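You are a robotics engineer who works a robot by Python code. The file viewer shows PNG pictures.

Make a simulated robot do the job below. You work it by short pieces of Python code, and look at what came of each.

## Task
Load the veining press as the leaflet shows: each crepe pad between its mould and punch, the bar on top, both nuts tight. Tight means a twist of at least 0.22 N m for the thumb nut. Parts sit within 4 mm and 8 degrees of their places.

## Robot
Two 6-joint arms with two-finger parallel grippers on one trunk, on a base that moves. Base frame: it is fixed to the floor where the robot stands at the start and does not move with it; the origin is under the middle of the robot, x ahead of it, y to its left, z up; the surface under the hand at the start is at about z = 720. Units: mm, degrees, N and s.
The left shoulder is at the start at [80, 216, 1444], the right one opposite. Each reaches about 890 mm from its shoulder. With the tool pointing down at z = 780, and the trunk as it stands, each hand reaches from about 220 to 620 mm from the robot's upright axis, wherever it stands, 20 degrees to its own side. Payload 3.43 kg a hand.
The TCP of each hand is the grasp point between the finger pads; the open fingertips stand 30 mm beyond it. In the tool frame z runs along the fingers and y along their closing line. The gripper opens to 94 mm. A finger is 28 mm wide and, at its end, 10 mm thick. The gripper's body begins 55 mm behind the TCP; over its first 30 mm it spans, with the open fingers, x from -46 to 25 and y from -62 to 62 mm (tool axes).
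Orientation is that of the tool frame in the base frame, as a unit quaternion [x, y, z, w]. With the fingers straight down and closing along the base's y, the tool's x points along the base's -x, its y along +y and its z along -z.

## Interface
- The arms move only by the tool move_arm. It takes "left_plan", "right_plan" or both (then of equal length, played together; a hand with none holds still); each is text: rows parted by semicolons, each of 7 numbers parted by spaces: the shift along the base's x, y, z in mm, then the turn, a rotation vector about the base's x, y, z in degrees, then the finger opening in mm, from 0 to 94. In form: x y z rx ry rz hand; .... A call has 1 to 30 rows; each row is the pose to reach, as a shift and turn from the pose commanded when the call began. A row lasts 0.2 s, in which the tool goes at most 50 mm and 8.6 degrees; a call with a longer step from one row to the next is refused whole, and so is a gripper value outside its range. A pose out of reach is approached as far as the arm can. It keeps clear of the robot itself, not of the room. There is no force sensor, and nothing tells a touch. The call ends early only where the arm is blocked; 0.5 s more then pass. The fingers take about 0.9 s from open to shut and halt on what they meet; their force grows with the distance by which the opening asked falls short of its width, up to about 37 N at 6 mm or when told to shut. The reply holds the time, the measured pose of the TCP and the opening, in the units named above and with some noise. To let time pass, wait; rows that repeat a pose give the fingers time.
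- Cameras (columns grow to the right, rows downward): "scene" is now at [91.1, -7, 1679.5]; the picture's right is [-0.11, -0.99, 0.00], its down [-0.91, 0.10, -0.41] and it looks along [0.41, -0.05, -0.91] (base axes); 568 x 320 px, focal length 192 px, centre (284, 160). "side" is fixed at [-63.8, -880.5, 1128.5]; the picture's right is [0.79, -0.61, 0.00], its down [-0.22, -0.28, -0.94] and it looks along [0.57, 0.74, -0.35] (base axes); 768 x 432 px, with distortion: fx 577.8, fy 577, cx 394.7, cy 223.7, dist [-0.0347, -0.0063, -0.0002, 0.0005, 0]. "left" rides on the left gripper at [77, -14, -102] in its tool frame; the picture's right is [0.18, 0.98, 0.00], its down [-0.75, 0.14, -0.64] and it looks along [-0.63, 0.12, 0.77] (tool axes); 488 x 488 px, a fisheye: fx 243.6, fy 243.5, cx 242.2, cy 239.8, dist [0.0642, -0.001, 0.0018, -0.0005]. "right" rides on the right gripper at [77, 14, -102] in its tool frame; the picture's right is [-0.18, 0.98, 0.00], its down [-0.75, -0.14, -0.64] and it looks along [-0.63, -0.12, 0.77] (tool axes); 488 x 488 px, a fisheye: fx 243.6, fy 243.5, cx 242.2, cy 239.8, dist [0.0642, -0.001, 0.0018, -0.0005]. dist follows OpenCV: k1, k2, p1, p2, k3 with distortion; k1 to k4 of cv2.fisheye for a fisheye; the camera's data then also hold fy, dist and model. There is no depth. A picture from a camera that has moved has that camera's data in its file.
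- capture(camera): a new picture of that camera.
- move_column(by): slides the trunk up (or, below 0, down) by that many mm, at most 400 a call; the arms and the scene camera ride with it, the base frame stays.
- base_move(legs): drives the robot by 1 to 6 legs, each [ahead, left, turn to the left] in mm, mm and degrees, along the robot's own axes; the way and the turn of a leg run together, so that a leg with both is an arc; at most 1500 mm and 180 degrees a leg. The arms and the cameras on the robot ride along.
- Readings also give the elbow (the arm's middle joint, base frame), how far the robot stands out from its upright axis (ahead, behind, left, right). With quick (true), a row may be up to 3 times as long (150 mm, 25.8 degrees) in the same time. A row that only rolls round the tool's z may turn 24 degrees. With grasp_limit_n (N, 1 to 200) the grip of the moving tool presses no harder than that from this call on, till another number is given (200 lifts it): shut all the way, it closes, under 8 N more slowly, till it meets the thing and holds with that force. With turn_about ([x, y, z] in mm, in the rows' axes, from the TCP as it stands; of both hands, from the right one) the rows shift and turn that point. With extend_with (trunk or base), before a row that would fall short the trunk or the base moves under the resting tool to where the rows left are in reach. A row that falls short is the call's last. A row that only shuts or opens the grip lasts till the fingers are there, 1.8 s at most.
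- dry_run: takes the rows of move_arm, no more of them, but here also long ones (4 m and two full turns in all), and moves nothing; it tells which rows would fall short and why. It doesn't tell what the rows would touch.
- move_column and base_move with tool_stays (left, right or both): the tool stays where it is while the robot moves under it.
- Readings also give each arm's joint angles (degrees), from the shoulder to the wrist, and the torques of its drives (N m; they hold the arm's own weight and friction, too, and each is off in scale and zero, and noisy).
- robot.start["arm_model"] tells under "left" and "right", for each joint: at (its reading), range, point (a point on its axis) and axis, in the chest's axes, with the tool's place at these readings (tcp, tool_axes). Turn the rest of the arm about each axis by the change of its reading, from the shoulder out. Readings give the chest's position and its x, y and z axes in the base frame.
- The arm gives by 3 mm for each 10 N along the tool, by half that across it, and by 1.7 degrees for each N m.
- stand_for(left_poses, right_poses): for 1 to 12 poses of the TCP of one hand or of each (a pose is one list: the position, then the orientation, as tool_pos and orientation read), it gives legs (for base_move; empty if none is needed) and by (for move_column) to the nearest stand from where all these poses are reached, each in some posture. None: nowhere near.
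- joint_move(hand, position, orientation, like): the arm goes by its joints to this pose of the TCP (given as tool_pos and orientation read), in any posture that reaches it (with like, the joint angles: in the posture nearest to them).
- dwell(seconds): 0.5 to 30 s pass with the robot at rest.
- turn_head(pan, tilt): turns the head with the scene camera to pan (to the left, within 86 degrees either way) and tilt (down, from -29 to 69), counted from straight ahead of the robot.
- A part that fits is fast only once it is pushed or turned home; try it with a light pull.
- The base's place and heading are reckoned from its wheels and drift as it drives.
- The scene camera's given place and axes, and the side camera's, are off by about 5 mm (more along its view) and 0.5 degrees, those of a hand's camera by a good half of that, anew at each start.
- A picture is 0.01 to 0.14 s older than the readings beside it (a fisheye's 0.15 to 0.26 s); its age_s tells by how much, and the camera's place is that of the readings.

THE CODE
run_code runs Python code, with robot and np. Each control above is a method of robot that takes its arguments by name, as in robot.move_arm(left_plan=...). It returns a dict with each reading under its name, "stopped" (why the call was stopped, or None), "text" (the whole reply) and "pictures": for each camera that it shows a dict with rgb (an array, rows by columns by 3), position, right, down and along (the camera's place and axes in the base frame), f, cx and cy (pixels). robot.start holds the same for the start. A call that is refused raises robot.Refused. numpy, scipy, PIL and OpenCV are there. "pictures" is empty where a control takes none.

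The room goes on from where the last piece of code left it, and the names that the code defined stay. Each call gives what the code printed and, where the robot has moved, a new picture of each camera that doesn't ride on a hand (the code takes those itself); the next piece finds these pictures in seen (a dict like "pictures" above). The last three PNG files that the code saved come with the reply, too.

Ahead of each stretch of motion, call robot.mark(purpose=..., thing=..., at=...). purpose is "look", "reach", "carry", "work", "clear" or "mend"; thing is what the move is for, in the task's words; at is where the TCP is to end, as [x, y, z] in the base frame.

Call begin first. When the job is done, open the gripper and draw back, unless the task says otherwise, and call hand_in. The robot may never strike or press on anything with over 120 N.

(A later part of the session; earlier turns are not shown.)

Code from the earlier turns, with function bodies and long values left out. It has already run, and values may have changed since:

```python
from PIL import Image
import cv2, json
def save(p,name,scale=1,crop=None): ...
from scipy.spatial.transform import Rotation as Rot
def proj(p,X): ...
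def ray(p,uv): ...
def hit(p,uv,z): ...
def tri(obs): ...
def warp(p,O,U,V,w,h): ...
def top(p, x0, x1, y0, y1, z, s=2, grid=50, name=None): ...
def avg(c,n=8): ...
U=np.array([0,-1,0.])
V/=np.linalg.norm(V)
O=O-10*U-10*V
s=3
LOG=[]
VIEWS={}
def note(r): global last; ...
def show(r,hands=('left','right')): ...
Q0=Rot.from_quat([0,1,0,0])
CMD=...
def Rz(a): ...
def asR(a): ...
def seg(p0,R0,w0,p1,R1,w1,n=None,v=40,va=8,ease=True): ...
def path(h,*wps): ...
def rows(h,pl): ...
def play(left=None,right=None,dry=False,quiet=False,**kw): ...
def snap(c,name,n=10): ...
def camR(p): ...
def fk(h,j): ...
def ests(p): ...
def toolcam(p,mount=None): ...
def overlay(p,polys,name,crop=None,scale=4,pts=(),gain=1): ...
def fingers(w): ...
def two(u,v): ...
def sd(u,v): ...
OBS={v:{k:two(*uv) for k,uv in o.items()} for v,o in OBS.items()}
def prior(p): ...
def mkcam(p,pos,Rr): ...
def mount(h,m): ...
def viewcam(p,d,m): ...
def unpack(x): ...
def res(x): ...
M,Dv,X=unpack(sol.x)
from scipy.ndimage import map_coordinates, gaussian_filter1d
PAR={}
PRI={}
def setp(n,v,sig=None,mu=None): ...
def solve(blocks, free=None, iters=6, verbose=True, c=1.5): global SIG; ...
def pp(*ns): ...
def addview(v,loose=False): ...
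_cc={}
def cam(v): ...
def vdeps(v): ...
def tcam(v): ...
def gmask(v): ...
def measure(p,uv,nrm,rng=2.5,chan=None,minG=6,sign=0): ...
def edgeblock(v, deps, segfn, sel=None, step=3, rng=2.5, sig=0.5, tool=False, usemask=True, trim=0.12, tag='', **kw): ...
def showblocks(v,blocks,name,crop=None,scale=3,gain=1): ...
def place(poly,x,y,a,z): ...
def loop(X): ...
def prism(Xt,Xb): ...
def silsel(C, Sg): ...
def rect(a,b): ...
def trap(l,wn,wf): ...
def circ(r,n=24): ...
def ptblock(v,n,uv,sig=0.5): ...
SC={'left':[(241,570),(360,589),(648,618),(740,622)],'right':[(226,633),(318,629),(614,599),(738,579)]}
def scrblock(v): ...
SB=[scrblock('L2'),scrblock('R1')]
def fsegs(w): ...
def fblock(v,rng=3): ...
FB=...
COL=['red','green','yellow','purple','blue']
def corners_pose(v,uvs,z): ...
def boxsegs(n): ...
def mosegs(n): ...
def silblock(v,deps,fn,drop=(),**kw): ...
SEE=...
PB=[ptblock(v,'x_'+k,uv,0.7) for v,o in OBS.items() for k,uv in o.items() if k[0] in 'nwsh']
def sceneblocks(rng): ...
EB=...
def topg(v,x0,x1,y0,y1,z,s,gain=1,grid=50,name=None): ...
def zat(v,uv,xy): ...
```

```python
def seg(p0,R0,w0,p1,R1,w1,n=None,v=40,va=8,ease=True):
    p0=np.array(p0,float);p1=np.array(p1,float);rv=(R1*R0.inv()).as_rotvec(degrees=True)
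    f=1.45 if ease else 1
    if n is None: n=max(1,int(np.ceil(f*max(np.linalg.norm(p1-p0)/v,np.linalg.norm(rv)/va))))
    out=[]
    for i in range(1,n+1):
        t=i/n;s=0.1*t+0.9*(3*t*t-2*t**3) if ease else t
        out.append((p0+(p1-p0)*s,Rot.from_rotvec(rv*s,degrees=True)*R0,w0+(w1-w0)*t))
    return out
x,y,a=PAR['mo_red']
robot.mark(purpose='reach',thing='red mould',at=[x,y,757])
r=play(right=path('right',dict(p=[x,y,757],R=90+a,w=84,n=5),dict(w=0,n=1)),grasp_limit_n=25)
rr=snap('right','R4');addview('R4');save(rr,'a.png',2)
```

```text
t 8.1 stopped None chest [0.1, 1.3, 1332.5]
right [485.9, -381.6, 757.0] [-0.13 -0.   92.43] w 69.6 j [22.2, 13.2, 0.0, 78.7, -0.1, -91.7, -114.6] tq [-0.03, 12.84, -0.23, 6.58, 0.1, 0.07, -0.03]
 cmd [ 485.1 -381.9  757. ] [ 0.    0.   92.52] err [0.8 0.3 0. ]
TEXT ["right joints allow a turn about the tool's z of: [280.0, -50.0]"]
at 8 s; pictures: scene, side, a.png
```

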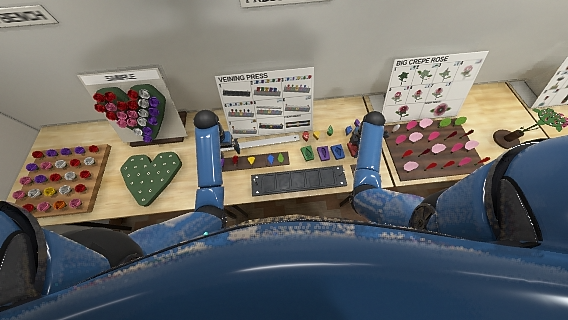

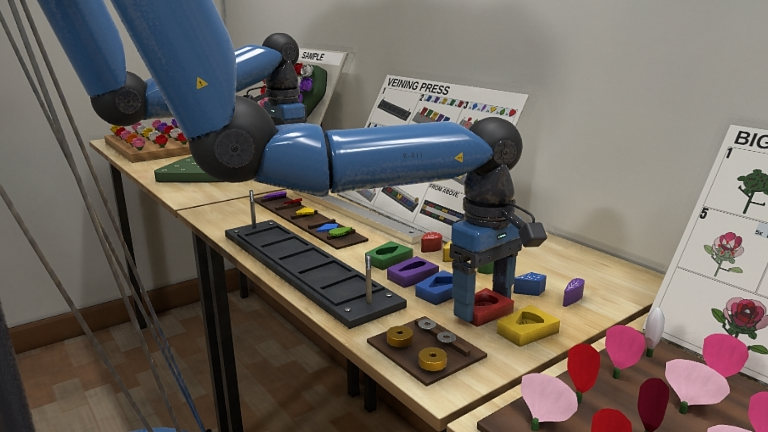

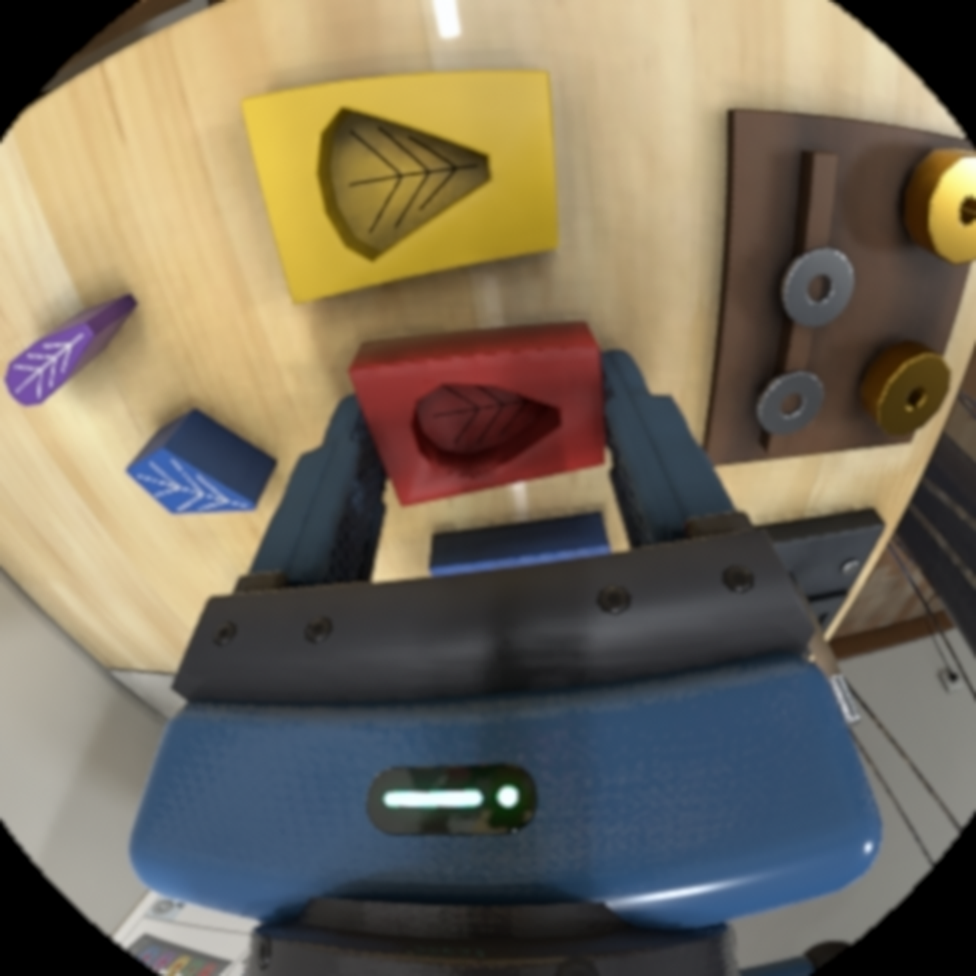

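```python
SEE['R4']='ntray yellow'
setp('mo_red_g',PAR['mo_red'])
def refit(extra=lambda rng:[],rngs=(3,2)):
    global EB
    for rng in rngs:
        EB=sceneblocks(rng)+extra(rng);solve(PB+SB+FB+EB,verbose=False)
refit(lambda rng:[silblock('R4',['mo_red_g','ms','zt'],lambda:mosegs('mo_red_g'),rng=rng,minG=10)])
pp('m_right','fing','zt','ms','mo_red','mo_red_g','mo_yellow','v_R4','v_R3')
pos,Rt=cam('R4')['T'];print(pos,(Rt*Q0.inv()).as_rotvec(degrees=True))
print('in hand',Rt.inv().apply([*PAR['mo_red_g'][:2],PAR['zt'][0]]-pos))
a=showblocks('R4',EB,'a.png',(100,20,460,300),3.5)
```

```text
m_right [ 2.44 -0.01  0.38 -0.08 -0.07  0.2 ] +- [0.39 0.19 0.61 0.05 0.06 0.06]
fing [13.59 30.02  0.68] +- [0.13 0.29 0.21]
zt [719.28] +- [0.64]
ms [69.36 41.47 53.26 18.89] +- [0.11 0.11 0.12 0.12]
mo_red [ 484.47 -381.83    2.52] +- [0.37 0.32 0.17]
mo_red_g [ 486.3  -381.94    2.3 ] +- [0.38 0.32 0.18]
mo_yellow [ 494.87 -453.77   -2.56] +- [0.39 0.37 0.1 ]
v_R4 [ 0.59 -0.16  0.14  0.05  0.02 -0.03] +- [0.34 0.35 0.29 0.05 0.05 0.05]
v_R3 [-0.42 -0.7   0.52 -0.06 -0.02 -1.01] +- [0.35 0.36 0.29 0.08 0.07 0.05]
[ 486.02 -381.56  757.13] [-0.11 -0.03 92.4 ]
in hand [ 0.36 -0.21 37.84]
at 8 s; pictures: a.png
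```

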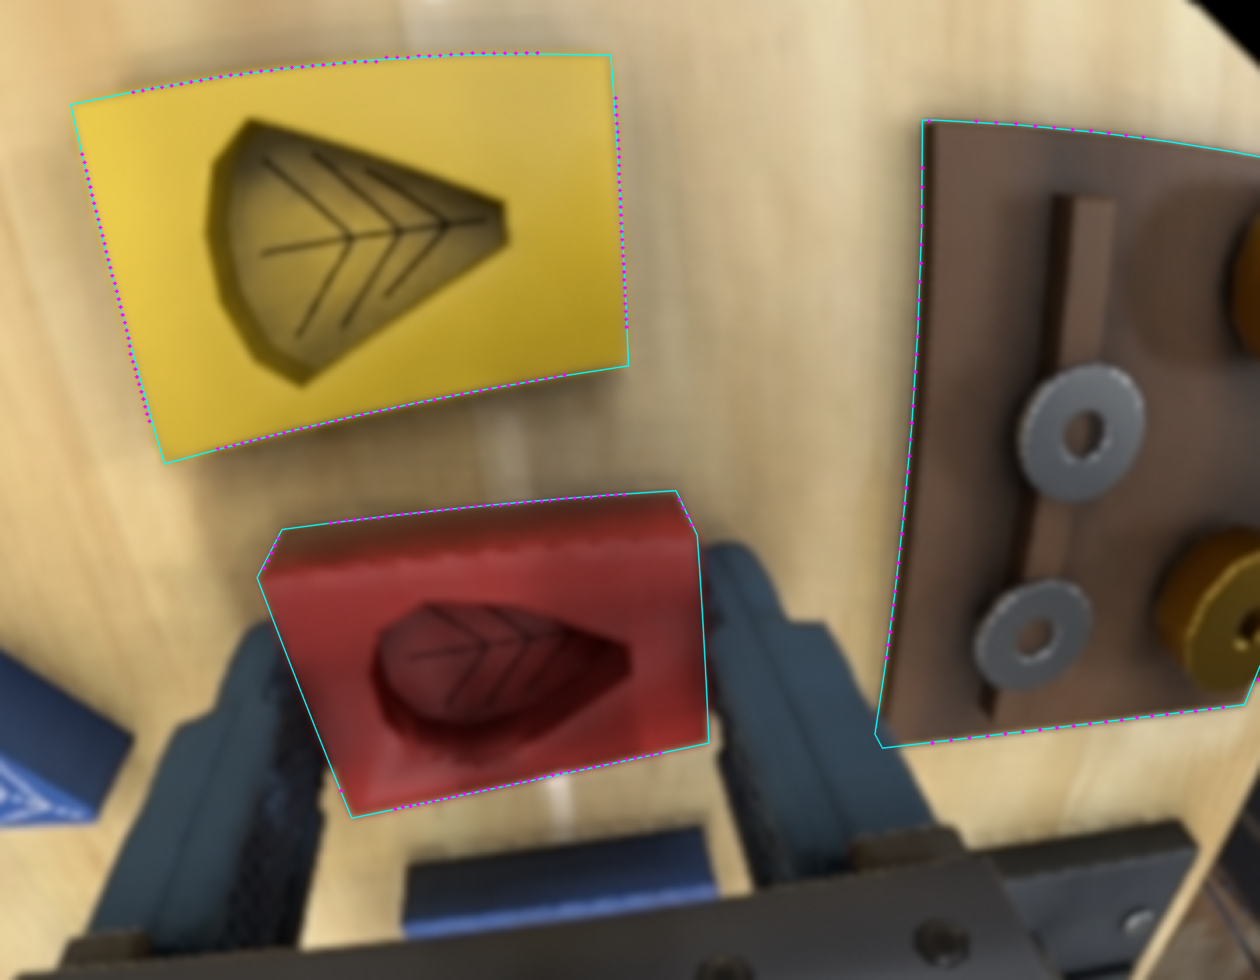

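```python
def curve(h,pts,R=None,w=None,rad=30,vmax=42,n=None,rwin=(0,1),wwin=(0,1),start=None):
    c=start or CMD[h];Pp=[np.array(c['p'],float)]+[np.array(p,float) for p in pts];D_=[Pp[0]]
    for i in range(1,len(Pp)-1):
        a,b,d=Pp[i-1],Pp[i],Pp[i+1];la=np.linalg.norm(a-b);ld=np.linalg.norm(d-b)
        ra=min(rad,la*(0.5 if i>1 else 0.7));rd=min(rad*1.5,ld*(0.5 if i<len(Pp)-2 else 0.7))
        A=b+(a-b)/la*ra;Bq=b+(d-b)/ld*rd
        D_+=[(1-t)**2*A+2*t*(1-t)*b+t*t*Bq for t in np.linspace(0,1,12)]
    D_=np.array(D_+[Pp[-1]]);s=np.r_[0,np.cumsum(np.linalg.norm(np.diff(D_,axis=0),axis=1))]
    R1=c['R'] if R is None else asR(R);w1=c['w'] if w is None else w;rv=(R1*c['R'].inv()).as_rotvec(degrees=True)
    def prof(n):
        v=np.minimum(1,np.minimum((np.arange(n)+.6)/2.5,((n-np.arange(n)-.3)/3.2)**1.5));return np.cumsum(v)/v.sum()
    def win(u,wn): return np.clip((u-wn[0])/(wn[1]-wn[0]),0,1)
    if n is None:
        n=3
        while n<30:
            u=np.r_[0,prof(n)]
            if np.diff(u).max()*s[-1]<=vmax and np.diff(win(u,rwin)).max()*np.linalg.norm(rv)<=8.3: break
            n+=1
    return [(np.array([np.interp(u*s[-1],s,D_[:,k]) for k in range(3)]),Rot.from_rotvec(rv*win(u,rwin),degrees=True)*c['R'],c['w']+(w1-c['w'])*win(u,wwin)) for u in prof(n)]
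def st(pl): return dict(p=pl[-1][0],R=pl[-1][1],w=pl[-1][2])
def dwell(t=0.5,hands=()):
    r=note(robot.dwell(seconds=t));LOG[-1]['cmd']={h:dict(CMD[h]) for h in CMD}
    if hands: show(r,hands)
    return r
PY={c:-88.4+68*(2-i) for i,c in enumerate(COL)}
tgt=[360.3,PY['red']+0.4,783]
robot.mark(purpose='carry',thing='red mould',at=[360.3,48,769])
p0=CMD['right']['p']
pl=curve('right',[[p0[0],p0[1],805],[tgt[0],tgt[1],805],tgt],R=90,rwin=(0.1,0.9))
print(len(pl));play(right=pl,dry=True)
r=play(right=pl)
rr=snap('right','R5');addview('R5',True);save(rr,'a.png',2)
```

```text
15
every row is in reach
t 11.4 stopped None chest [0.3, 1.1, 1332.5]
right [359.6, 48.7, 784.0] [-0.   -0.   90.16] w 69.6 j [-43.3, 4.5, 0.0, 94.7, 0.0, -99.2, -46.7] tq [0.48, 10.36, -0.27, 7.36, 0.18, 0.07, -0.1]
 cmd [360.3  48.  783. ] [ 0.  0. 90.] err [-0.7  0.7  1. ]
TEXT ["right joints allow a turn about the tool's z of: [210.0, -120.0]"]
at 11 s; pictures: scene, side, a.png
```

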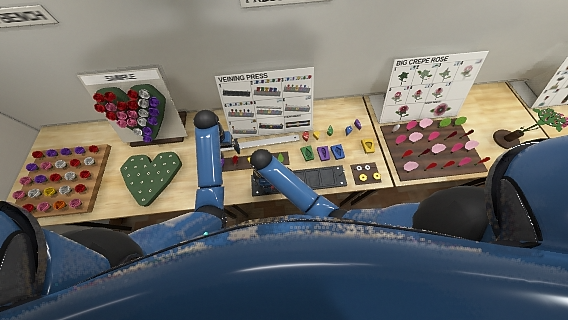

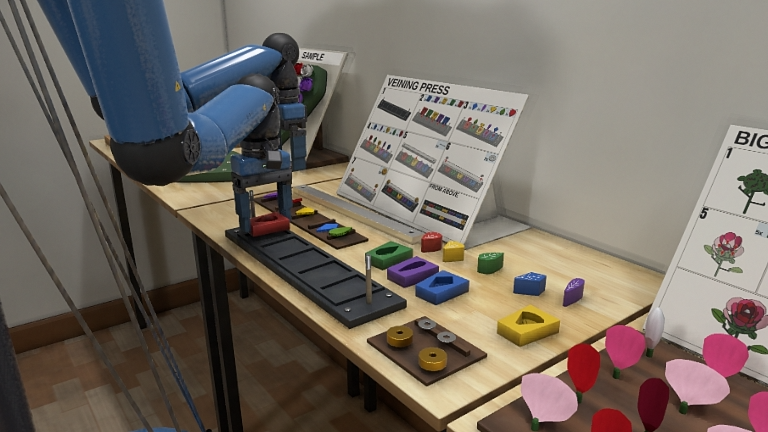

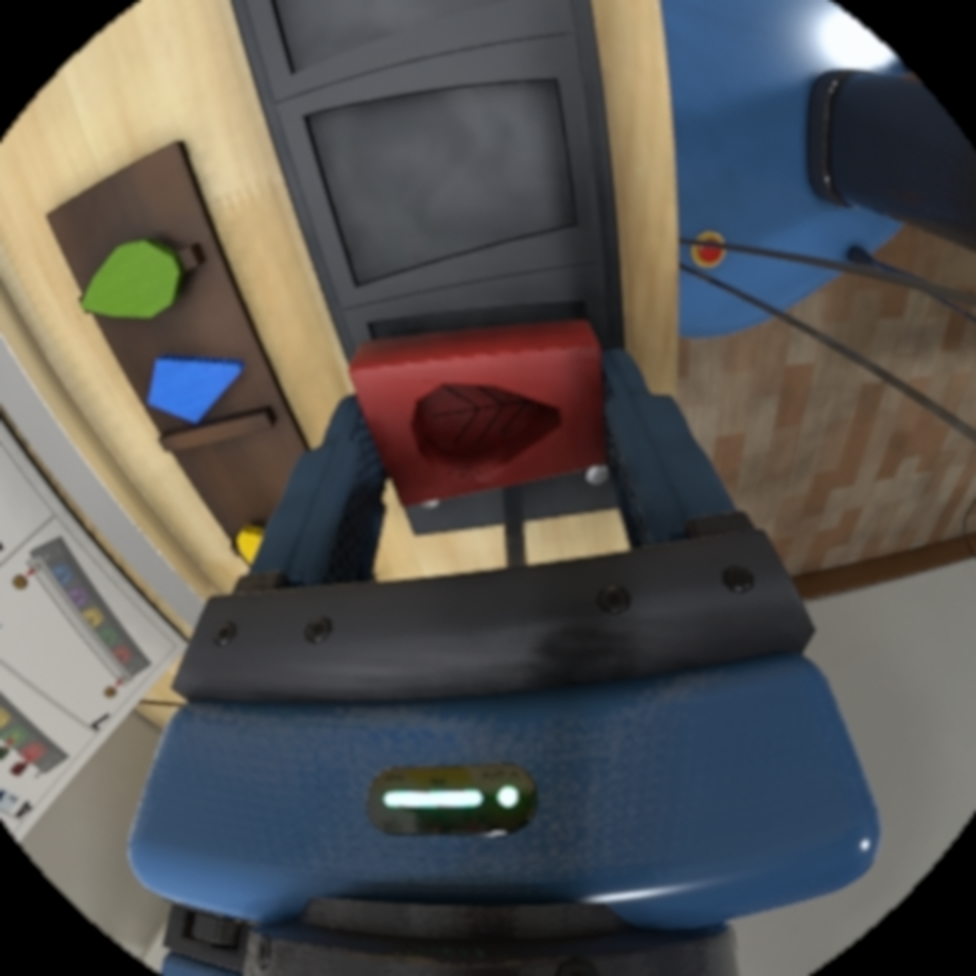

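```python
setp('pk',[0,0,68,72,44,56,4],[.01,.01,1,2,2,2,1.5])
def pkpose(i):
    x,y,a,l,w,h=PAR['base'];dx,dy,pt=PAR['pk'][:3]
    c=place([(dx,dy+pt*(2-i))],x,y,a,PAR['zt'][0]+h)[0];return c,a
def pksegs(i):
    c,a=pkpose(i);return loop(place(trap(*PAR['pk'][3:6]),c[0],c[1],a,c[2]+PAR['pk'][6]))
PKSEE={'R5':{0:[0],1:[0,1,2,3],2:[1,2,3]},'R1':{4:[0,1,2,3],3:[0,1,2,3],2:[1,2,3]},'R0':{4:[1,2,3],3:[1,2,3],2:[1,2,3],1:[1,2,3]},'D':{i:[1,2] for i in range(5)},'L0':{0:[0,1,2],1:[0,1,2]},'L2':{0:[0,1],1:[0,1]},'L3':{0:[0,1]}}
GREY=(1/3,1/3,1/3)
def pkblocks(rng): return [edgeblock(v,['base','pk','zt'],lambda i=i:pksegs(i),sel=sel,rng=rng,chan=GREY,sign=-1,minG=2.5,step=4,tag='pk') for v,d in PKSEE.items() for i,sel in d.items()]
def heldsegs(n,poly,h):
    # object frame -> tool frame; PAR[n]: x,y,z (bottom centre in tool), yaw, tilts
    q=PAR[n];Ro=Rot.from_rotvec([q[4],q[5],0],degrees=True)*Q0.inv()*Rz(q[3])
    return prism(Ro.apply(place(poly,0,0,0,h))+q[:3],Ro.apply(place(poly,0,0,0,0))+q[:3])
def heldblock(v,n,fn,deps=(),sel=None,**kw):
    if sel is None: sel,_=silsel(tcam(v)['position'],fn())
    return edgeblock(v,[n,*deps],fn,sel,tool=True,**kw)
def heldworld(v,n):
    pos,Rt=cam(v)['T'];q=PAR[n];Ro=Rt*Rot.from_rotvec([q[4],q[5],0],degrees=True)*Q0.inv()*Rz(q[3])
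    return pos+Rt.apply(q[:3]),Ro.as_rotvec(degrees=True)
CH={'red':(1,-1,0),'green':(-1,1,0),'yellow':(0.5,0.5,-1),'purple':(0.5,-1,0.5),'blue':(-1,0,1)}
setp('h_mo',[0.36,-0.21,37.84,-90.1,0,0],[2,2,.15,2,.2,.2])
hm=lambda:heldsegs('h_mo',trap(*PAR['ms'][:3]),PAR['ms'][3])
SEE['R5']='ptray base'
refit(lambda rng:pkblocks(rng)+[heldblock('R5','h_mo',hm,['ms'],rng=rng,chan=CH['red'],minG=4)],(3,2,2))
pp('m_right','zt','base','pk','h_mo','v_R5')
print(cam('R5')['T'][0],heldworld('R5','h_mo'),pkpose(0))
a=showblocks('R5',EB,'a.png',(0,0,360,300),3.5,1.6)
Image.fromarray(warp(avg('side',16),O,U/s,V/s,430*s,320*s)).save('c.png')
```

```text
m_right [ 2.17 -0.03  0.83 -0.07 -0.04  0.22] +- [0.28 0.17 0.31 0.05 0.06 0.06]
zt [719.15] +- [0.36]
base [360.27 -88.69  -0.06  99.12 429.62  12.18] +- [0.35 0.29 0.06 0.16 0.45 0.2 ]
pk [-0.   -0.   68.18 72.54 44.24 56.32  5.53] +- [0.01 0.01 0.08 0.12 0.17 0.16 0.16]
h_mo [  0.4    0.    37.82 -90.21  -0.04   0.  ] +- [0.22 0.14 0.15 0.21 0.19 0.2 ]
v_R5 [ 1.14  0.05  4.59 -0.33  0.06 -0.01] +- [0.43 0.43 0.31 0.11 0.1  0.07]
[361.19  48.6  788.03] (array([361.15,  48.  , 750.21]), array([-0.3 ,  0.1 , -0.12])) (array([360.41,  47.66, 731.33]), np.float64(-0.0609967733311687))
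at 11 s; pictures: a.png, c.png
```

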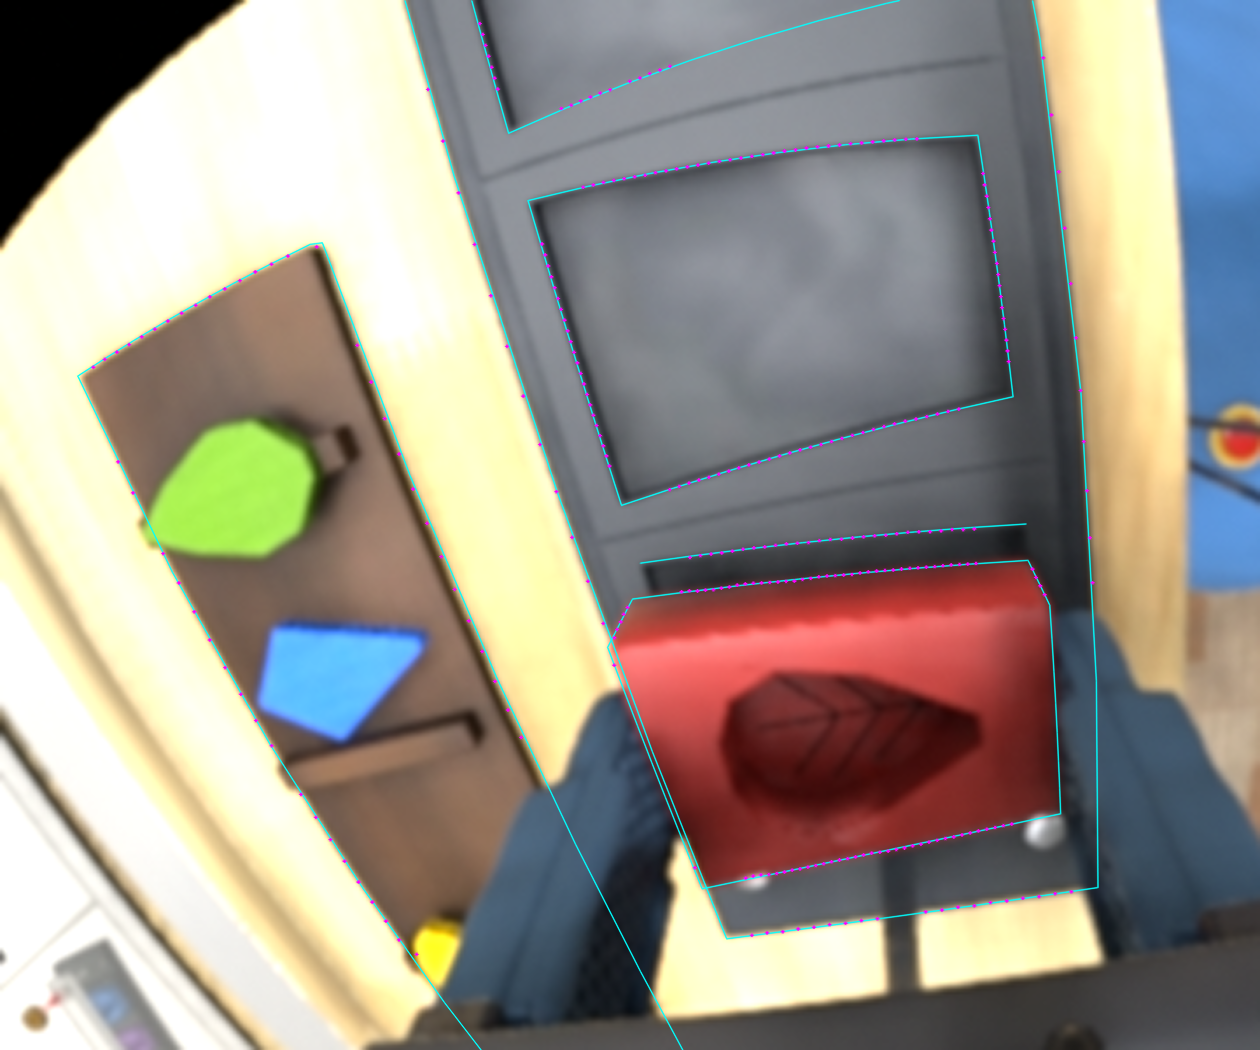

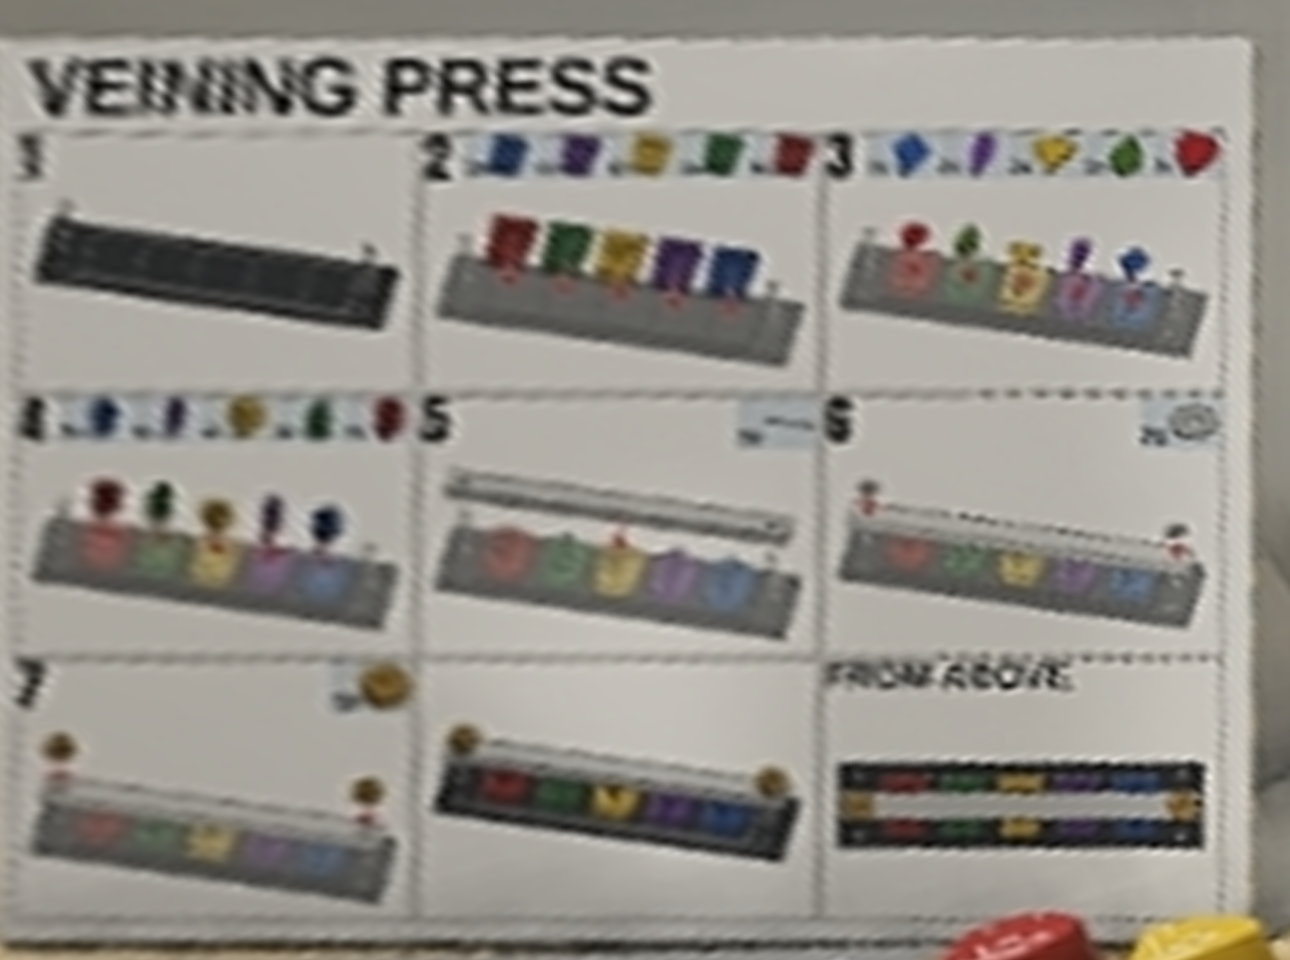

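```python
dwell(0.5,['right'])
rr=snap('right','R5');addview('R5');PRI['v_R5']=(np.zeros(6),np.array([.6,.6,.6,.1,.1,.1]))
refit(lambda rng:pkblocks(rng)+[heldblock('R5','h_mo',hm,['ms'],rng=rng,chan=CH['red'],minG=4)],(3,2,2))
pp('m_right','zt','base','pk','h_mo','v_R5')
print(cam('R5')['T'][0],heldworld('R5','h_mo'),pkpose(0))
```

```text
t 11.9 stopped None chest [0.3, 1.3, 1332.5]
right [360.7, 47.7, 783.9] [-0.   -0.   90.16] w 69.6 j [-43.2, 4.4, 0.0, 94.8, 0.0, -99.2, -46.9] tq [0.32, 10.45, -0.27, 7.3, 0.1, 0.05, -0.06]
m_right [ 2.18 -0.02  0.82 -0.06 -0.04  0.2 ] +- [0.26 0.16 0.29 0.04 0.06 0.06]
zt [718.98] +- [0.34]
base [360.11 -88.81  -0.03  99.13 429.62  12.11] +- [0.3  0.26 0.05 0.15 0.42 0.19]
pk [-0.   -0.   68.17 72.48 44.22 56.24  5.56] +- [0.01 0.01 0.08 0.11 0.16 0.15 0.16]
h_mo [  0.38  -0.    37.81 -90.25  -0.03  -0.01] +- [0.21 0.14 0.15 0.21 0.19 0.2 ]
v_R5 [ 0.57  0.55  1.27 -0.01  0.02 -0.04] +- [0.35 0.34 0.27 0.07 0.07 0.06]
[360.95  48.63 784.65] (array([360.95,  48.28, 746.84]), array([ 0.05,  0.04, -0.16])) (array([360.17,  47.53, 731.09]), np.float64(-0.025328591137248398))
at 12 s; pictures: scene, side
```

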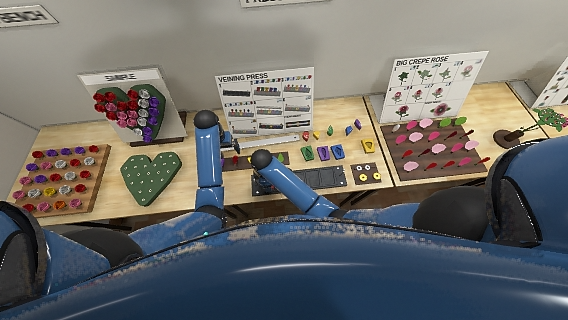

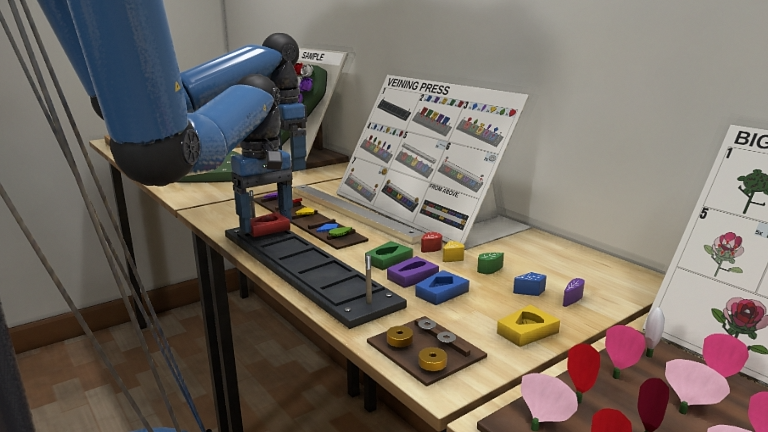

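```python
d=pkpose(0)[0]-heldworld('R5','h_mo')[0]
t=CMD['right']['p']+d+[0,0,0.2]
robot.mark(purpose='carry',thing='red mould',at=list(t))
pl=path('right',dict(p=t+[0,0,7],n=2,ease=False),dict(p=t,n=4))
r=play(right=pl)
def loc(v,blocksfn,free,rngs=(3,2)):
    for rng in rngs:
        B=blocksfn(rng);solve(B,free=free,verbose=False)
    return B
def pressblocks(v,pks,rng,others=('base','ptray')):
    return [edgeblock(v,['base','pk','zt'],lambda i=i:pksegs(i),sel=sel,rng=rng,chan=GREY,sign=-1,minG=2.5,step=4,tag='pk') for i,sel in pks.items()]+[silblock(v,[o,'zt'],lambda o=o:boxsegs(o),rng=rng,step=5,minG=10,trim=0.05,tag=o) for o in others]
def newview(h,v,sig=(1,1,1.5,.12,.12,.15)):
    p=snap(h,v);addview(v);PRI['v_'+v]=(np.zeros(6),np.array(sig,float));return p
newview('right','R6')
B=loc('R6',lambda rng:pressblocks('R6',{1:[0,1,2,3],2:[1,2,3]},rng)+[heldblock('R6','h_mo',hm,['ms'],rng=rng,chan=CH['red'],minG=4)],['v_R6','h_mo'])
pp('v_R6','h_mo');print(cam('R6')['T'][0],heldworld('R6','h_mo'),pkpose(0))
a=showblocks('R6',B,'a.png',(0,0,360,300),3.5,1.6)
```

```text
t 13.4 stopped None chest [-0.7, -1.1, 1333.1]
right [360.4, 47.9, 772.5] [-0.25 -0.   90.16] w 69.6 j [-43.4, 4.5, 0.0, 92.4, -0.1, -96.8, -46.7] tq [-1.25, 7.88, -0.27, 3.77, 0.6, 0.28, 0.04]
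 cmd [359.5  47.3 767.5] [ 0.  0. 90.] err [0.9 0.6 5. ]
TEXT ["right joints allow a turn about the tool's z of: [210.0, -120.0]"]
v_R6 [ 0.74  0.61  1.45 -0.12  0.13  0.  ] +- [0.09 0.07 0.14 0.08 0.06 0.04]
h_mo [ -0.38  -0.7   38.18 -90.01  -0.     0.31] +- [0.09 0.16 0.12 0.23 0.19 0.19]
[360.49  48.22 771.39] (array([361.23,  48.47, 733.21]), array([-0.5 , -0.05,  0.11])) (array([360.17,  47.53, 731.09]), np.float64(-0.025328591137248398))
at 13 s; pictures: scene, side, a.png
```

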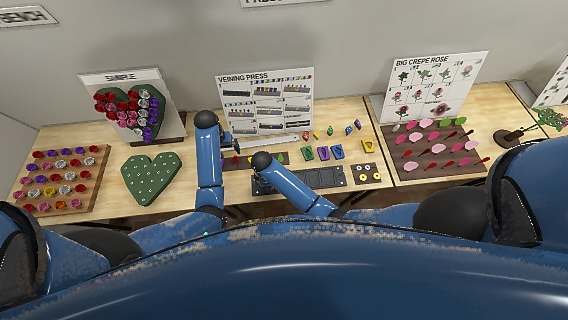

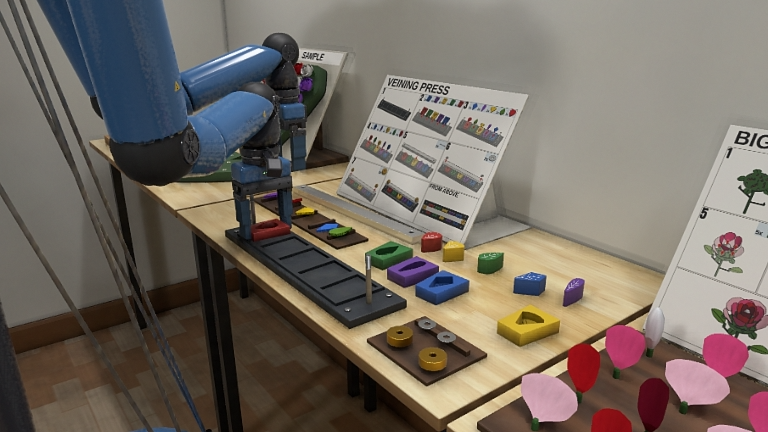

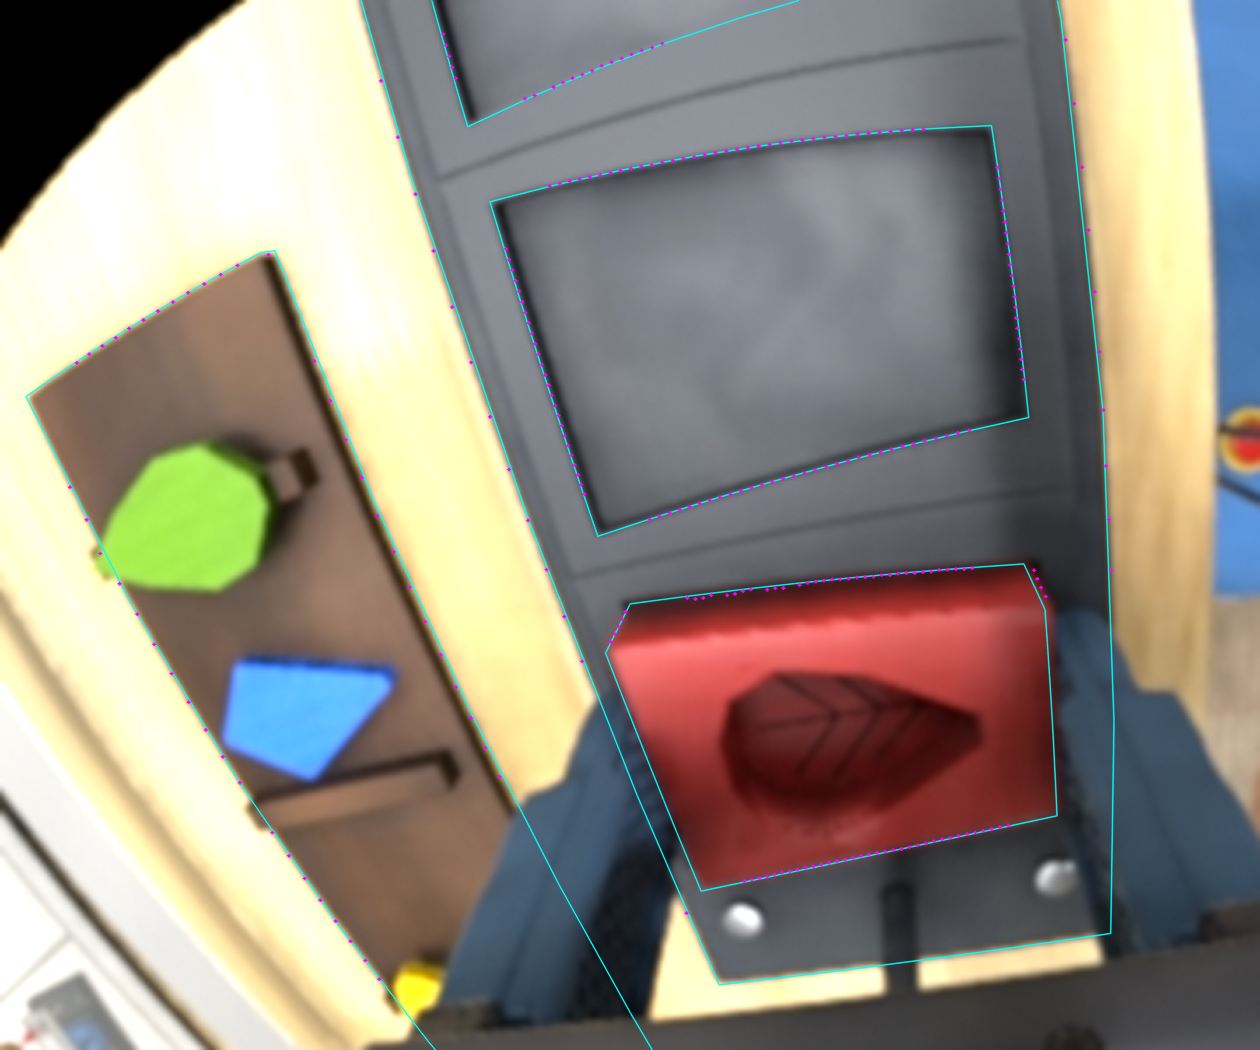

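```python
for v in ['R3','R4','R5','R6']:
    p=VIEWS[v];print(v,'fk',fk('right',p['joints'])[0]+[0,0,1334],'cmd',p['cp'],'rd',p['tcp'],'cam',ests(p)['cam'][0],'vis',cam(v)['T'][0])
setp('dep',[4.5],3);setp('dep2',[4.5,0],3)
def pkb(i):
    S_=pksegs(i).copy();S_[...,2]-=PAR['dep'][0];return S_
def outer(k):
    x,y,a,l,w,h=PAR['base'];z=PAR['zt'][0]+h+PAR['pk'][6]-k*PAR['dep2'][0];e=PAR['dep2'][1]
    return loop(place(rect(86+2*e,340.8+2*e),x,y,a,z))
for it in range(2):
    B=[edgeblock('D',['dep'],lambda i=i:pkb(i),sel=[1,2],rng=2,chan=GREY,sign=1,minG=2.5,step=2) for i in range(5)]
    B+=[edgeblock('D',['dep2'],lambda:outer(0),sel=[0],rng=2,chan=GREY,sign=1,minG=2.5,step=2),edgeblock('D',['dep2'],lambda:outer(1),sel=[0],rng=2,chan=GREY,sign=-1,minG=2.5,step=2)]
    solve(B,free=['dep','dep2'])
pp('dep','dep2')
a=showblocks('D',B+pkblocks(2),'a.png',(270,240,420,335),8,2)
Dn=avg('side',12);save(Dn,'b.png',10,(215,185,335,275))
```

```text
R3 fk [ 484.04 -379.21  812.64] cmd [ 485. -378.  810.] rd [ 484.5 -378.7  811.7] cam [ 484.14 -379.57  810.52] vis [ 484.11 -379.31  811.42]
R4 fk [ 485.35 -381.46  758.43] cmd [ 485.1  -381.95  757.  ] rd [ 485.9 -381.6  757. ] cam [ 485.48 -382.29  756.92] vis [ 485.94 -381.95  757.11]
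R5 fk [359.83  47.37 784.94] cmd [360.3  48.  783. ] rd [360.7  47.7 783.9] cam [360.71  46.95 783.68] vis [360.95  48.63 784.65]
R6 fk [360.1   48.98 772.22] cmd [359.52  47.25 767.45] rd [360.4  47.9 772.5] cam [359.67  48.64 769.79] vis [360.49  48.22 771.39]
median |r| 0.15182554093409975 n 186
median |r| 0.1534216587304557 n 186
dep [4.72] +- [0.09]
dep2 [ 4.84 -0.72] +- [0.26 0.29]
at 13 s; pictures: a.png, b.png
```

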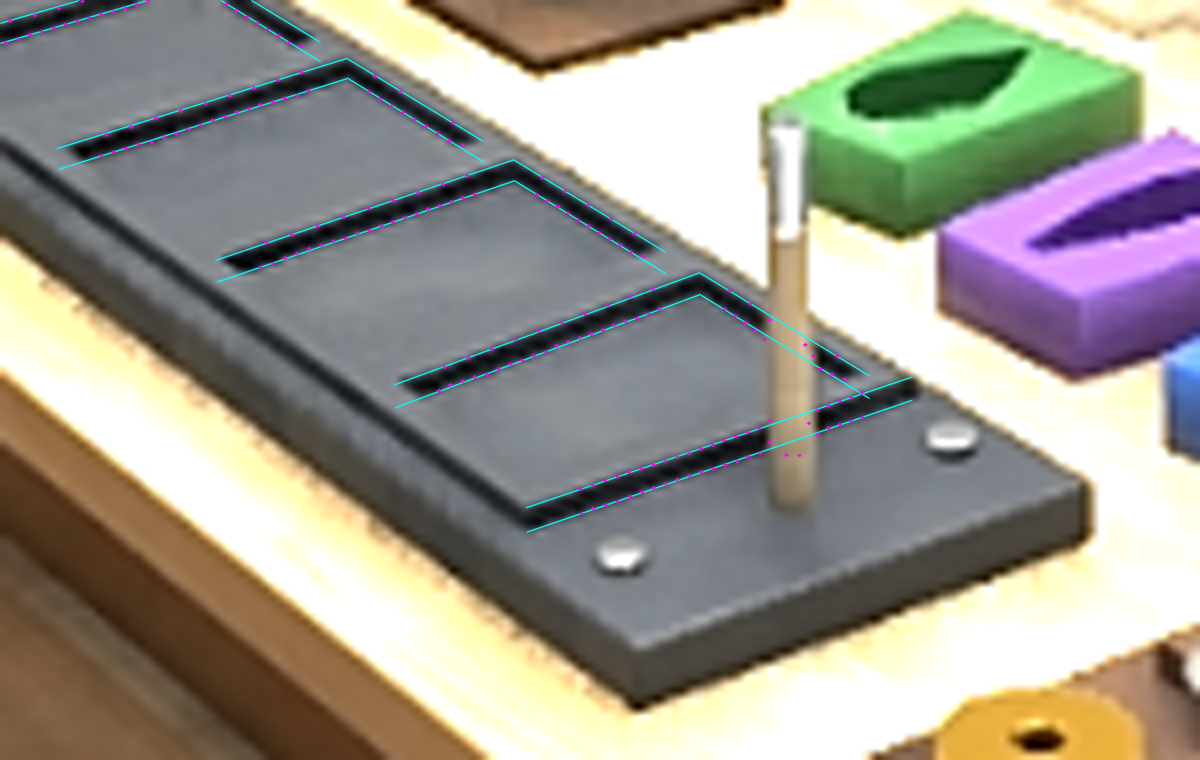

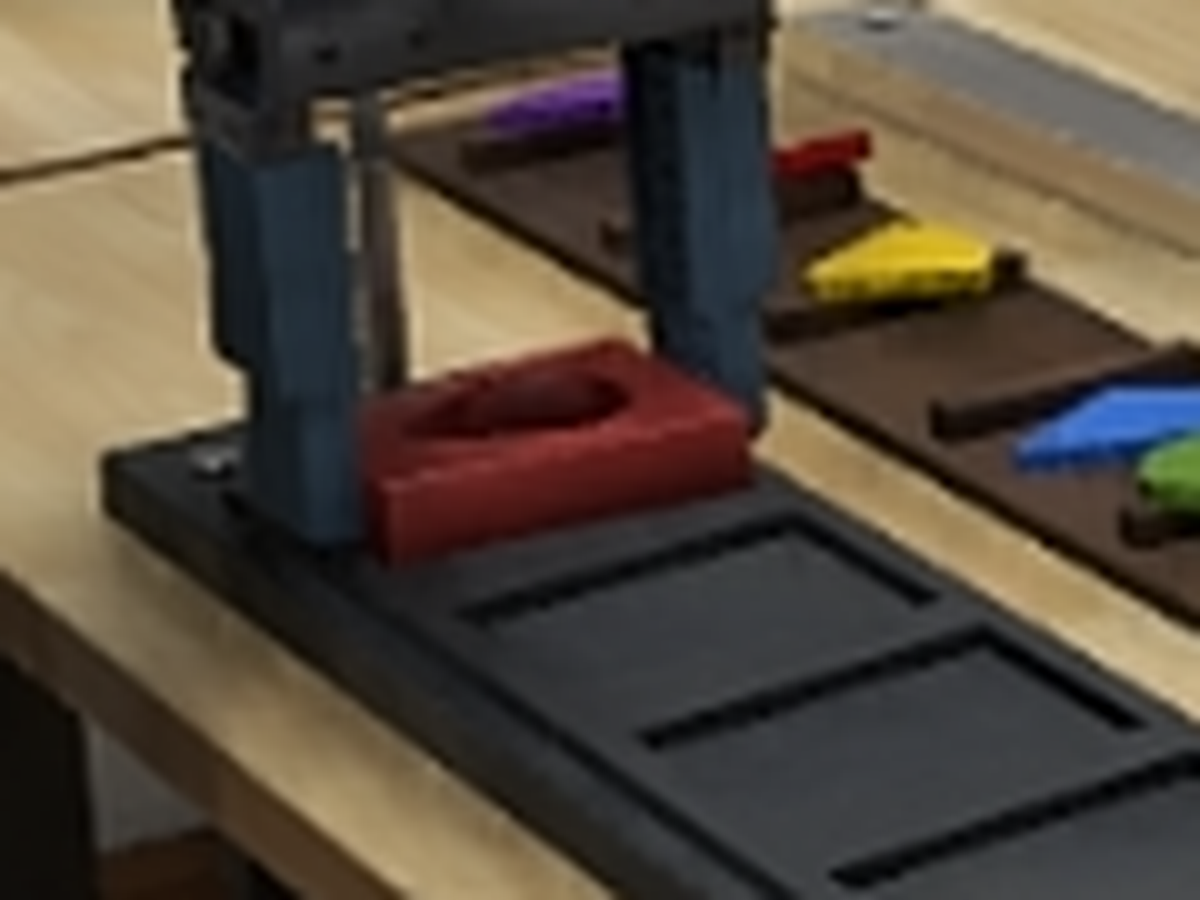

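```python
VIEWS['D6']=Dn
robot.mark(purpose='clear',thing='red mould',at=list(CMD['right']['p']+[0,0,3]))
r=play(right=path('right',dict(p=CMD['right']['p']+[0,0,2.5],n=1),dict(w=84,n=1)))
newview('right','R7')
setp('pm_red',[360.2,47.6,0,733],[3,3,3,3])
def pmsegs(n):
    x,y,a,z=PAR[n];l,wn,wf,h=PAR['ms'];q=trap(l,wn,wf);return prism(place(q,x,y,a,z+h),place(q,x,y,a,z))
B=loc('R7',lambda rng:pressblocks('R7',{1:[0,1,2,3],2:[1,2,3]},rng)+[edgeblock('R7',['pm_red','ms'],lambda:pmsegs('pm_red'),sel=[1,2,3],rng=rng,chan=CH['red'],minG=4,usemask=False)],['v_R7','pm_red'])
pp('v_R7','pm_red');print(cam('R7')['T'][0],pkpose(0))
a=showblocks('R7',B,'a.png',(140,100,360,300),5,1.6)
Dn=avg('side',12);save(Dn,'b.png',10,(215,185,335,275))
```

```text
t 14.3 stopped None chest [-0.2, -0.7, 1332.8]
right [358.3, 48.4, 768.8] [-0.25 -0.   90.16] w 83.4 j [-43.5, 4.3, 0.0, 92.3, -0.1, -96.7, -46.6] tq [0.53, 10.54, -0.25, 6.5, 0.09, 0.08, -0.08]
 cmd [359.5  47.3 770. ] [ 0.  0. 90.] err [-1.2  1.1 -1.2]
TEXT ["right joints allow a turn about the tool's z of: [210.0, -120.0]"]
v_R7 [ 1.06  0.78  1.12 -0.06  0.08 -0.01] +- [0.09 0.07 0.14 0.08 0.06 0.04]
pm_red [360.39  47.29   0.13 734.49] +- [0.09 0.16 0.2  0.21]
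[359.84  48.42 770.52] (array([360.17,  47.53, 731.09]), np.float64(-0.025328591137248398))
at 14 s; pictures: scene, side, a.png, b.png
```

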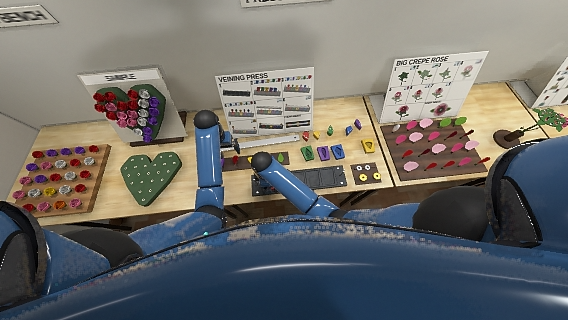

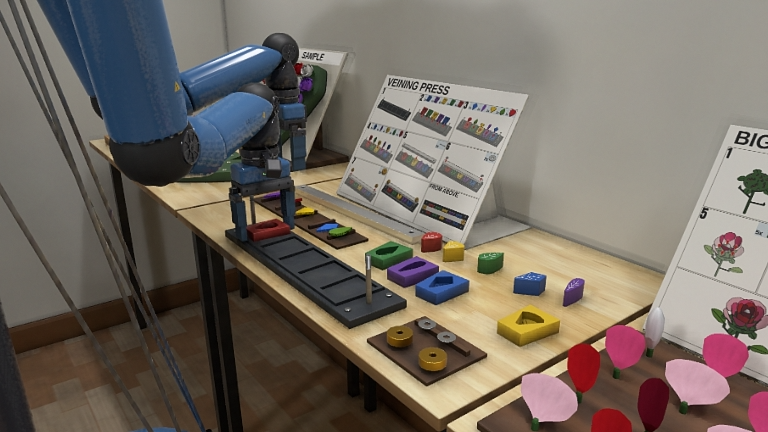

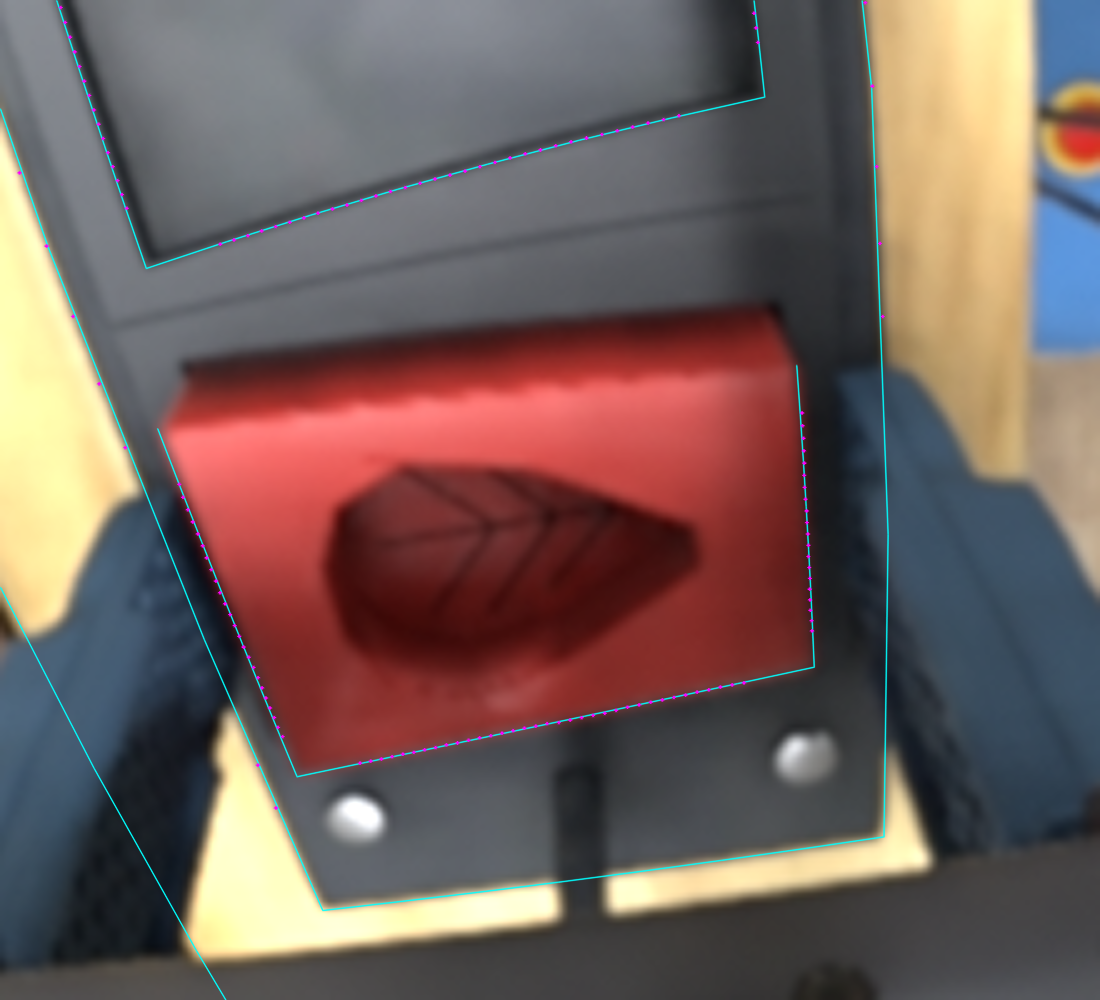

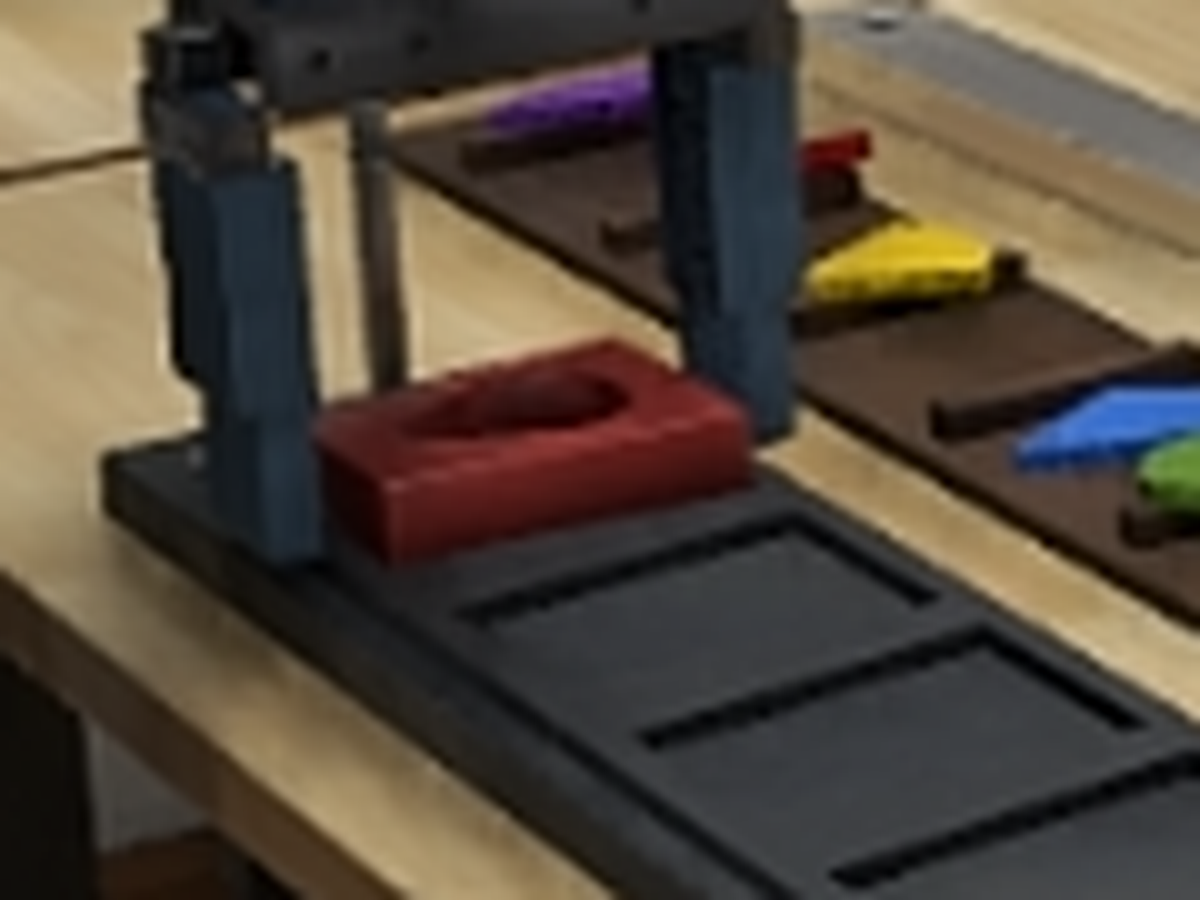

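```python
FLOOR=733.5
def pick_mould(c,zs=802):
    x,y,a=PAR['mo_'+c];p0=CMD['right']['p'];t=[x-0.6,y,756.5]
    robot.mark(purpose='reach',thing=c+' mould',at=t)
    pl=curve('right',[[p0[0],p0[1],zs],[t[0],t[1],zs],t],R=90+a,rad=22,rwin=(0.15,0.8))
    pl.append((pl[-1][0],pl[-1][1],0))
    return pl
pl=pick_mould('green');print(np.array([p[0] for p in pl]))
r=play(right=pl)
p=newview('right','R8');save(p,'a.png',2)
```

```text
[[ 359.52   47.25  779.89]
 [ 367.5    34.94  799.5 ]
 [ 389.88    0.43  802.  ]
 [ 412.4   -34.29  802.  ]
 [ 434.92  -69.02  802.  ]
 [ 457.44 -103.74  802.  ]
 [ 479.93 -138.43  801.42]
 [ 488.9  -152.25  776.75]
 [ 489.06 -152.5   760.73]
 [ 489.06 -152.5   756.5 ]
 [ 489.06 -152.5   756.5 ]]
t 17.9 stopped None chest [-0.3, -0.9, 1332.9]
right [489.6, -150.9, 755.1] [ 0.13  0.13 99.24] w 69.7 j [-8.9, 9.6, 0.0, 83.2, 0.1, -93.0, -90.4] tq [0.1, 12.1, -0.21, 6.4, 0.08, -0.03, -0.05]
 cmd [ 489.1 -152.5  756.5] [ 0.    0.   99.33] err [ 0.5  1.6 -1.4]
TEXT ["right joints allow a turn about the tool's z of: [260.0, -80.0]"]
at 18 s; pictures: scene, side, a.png
```

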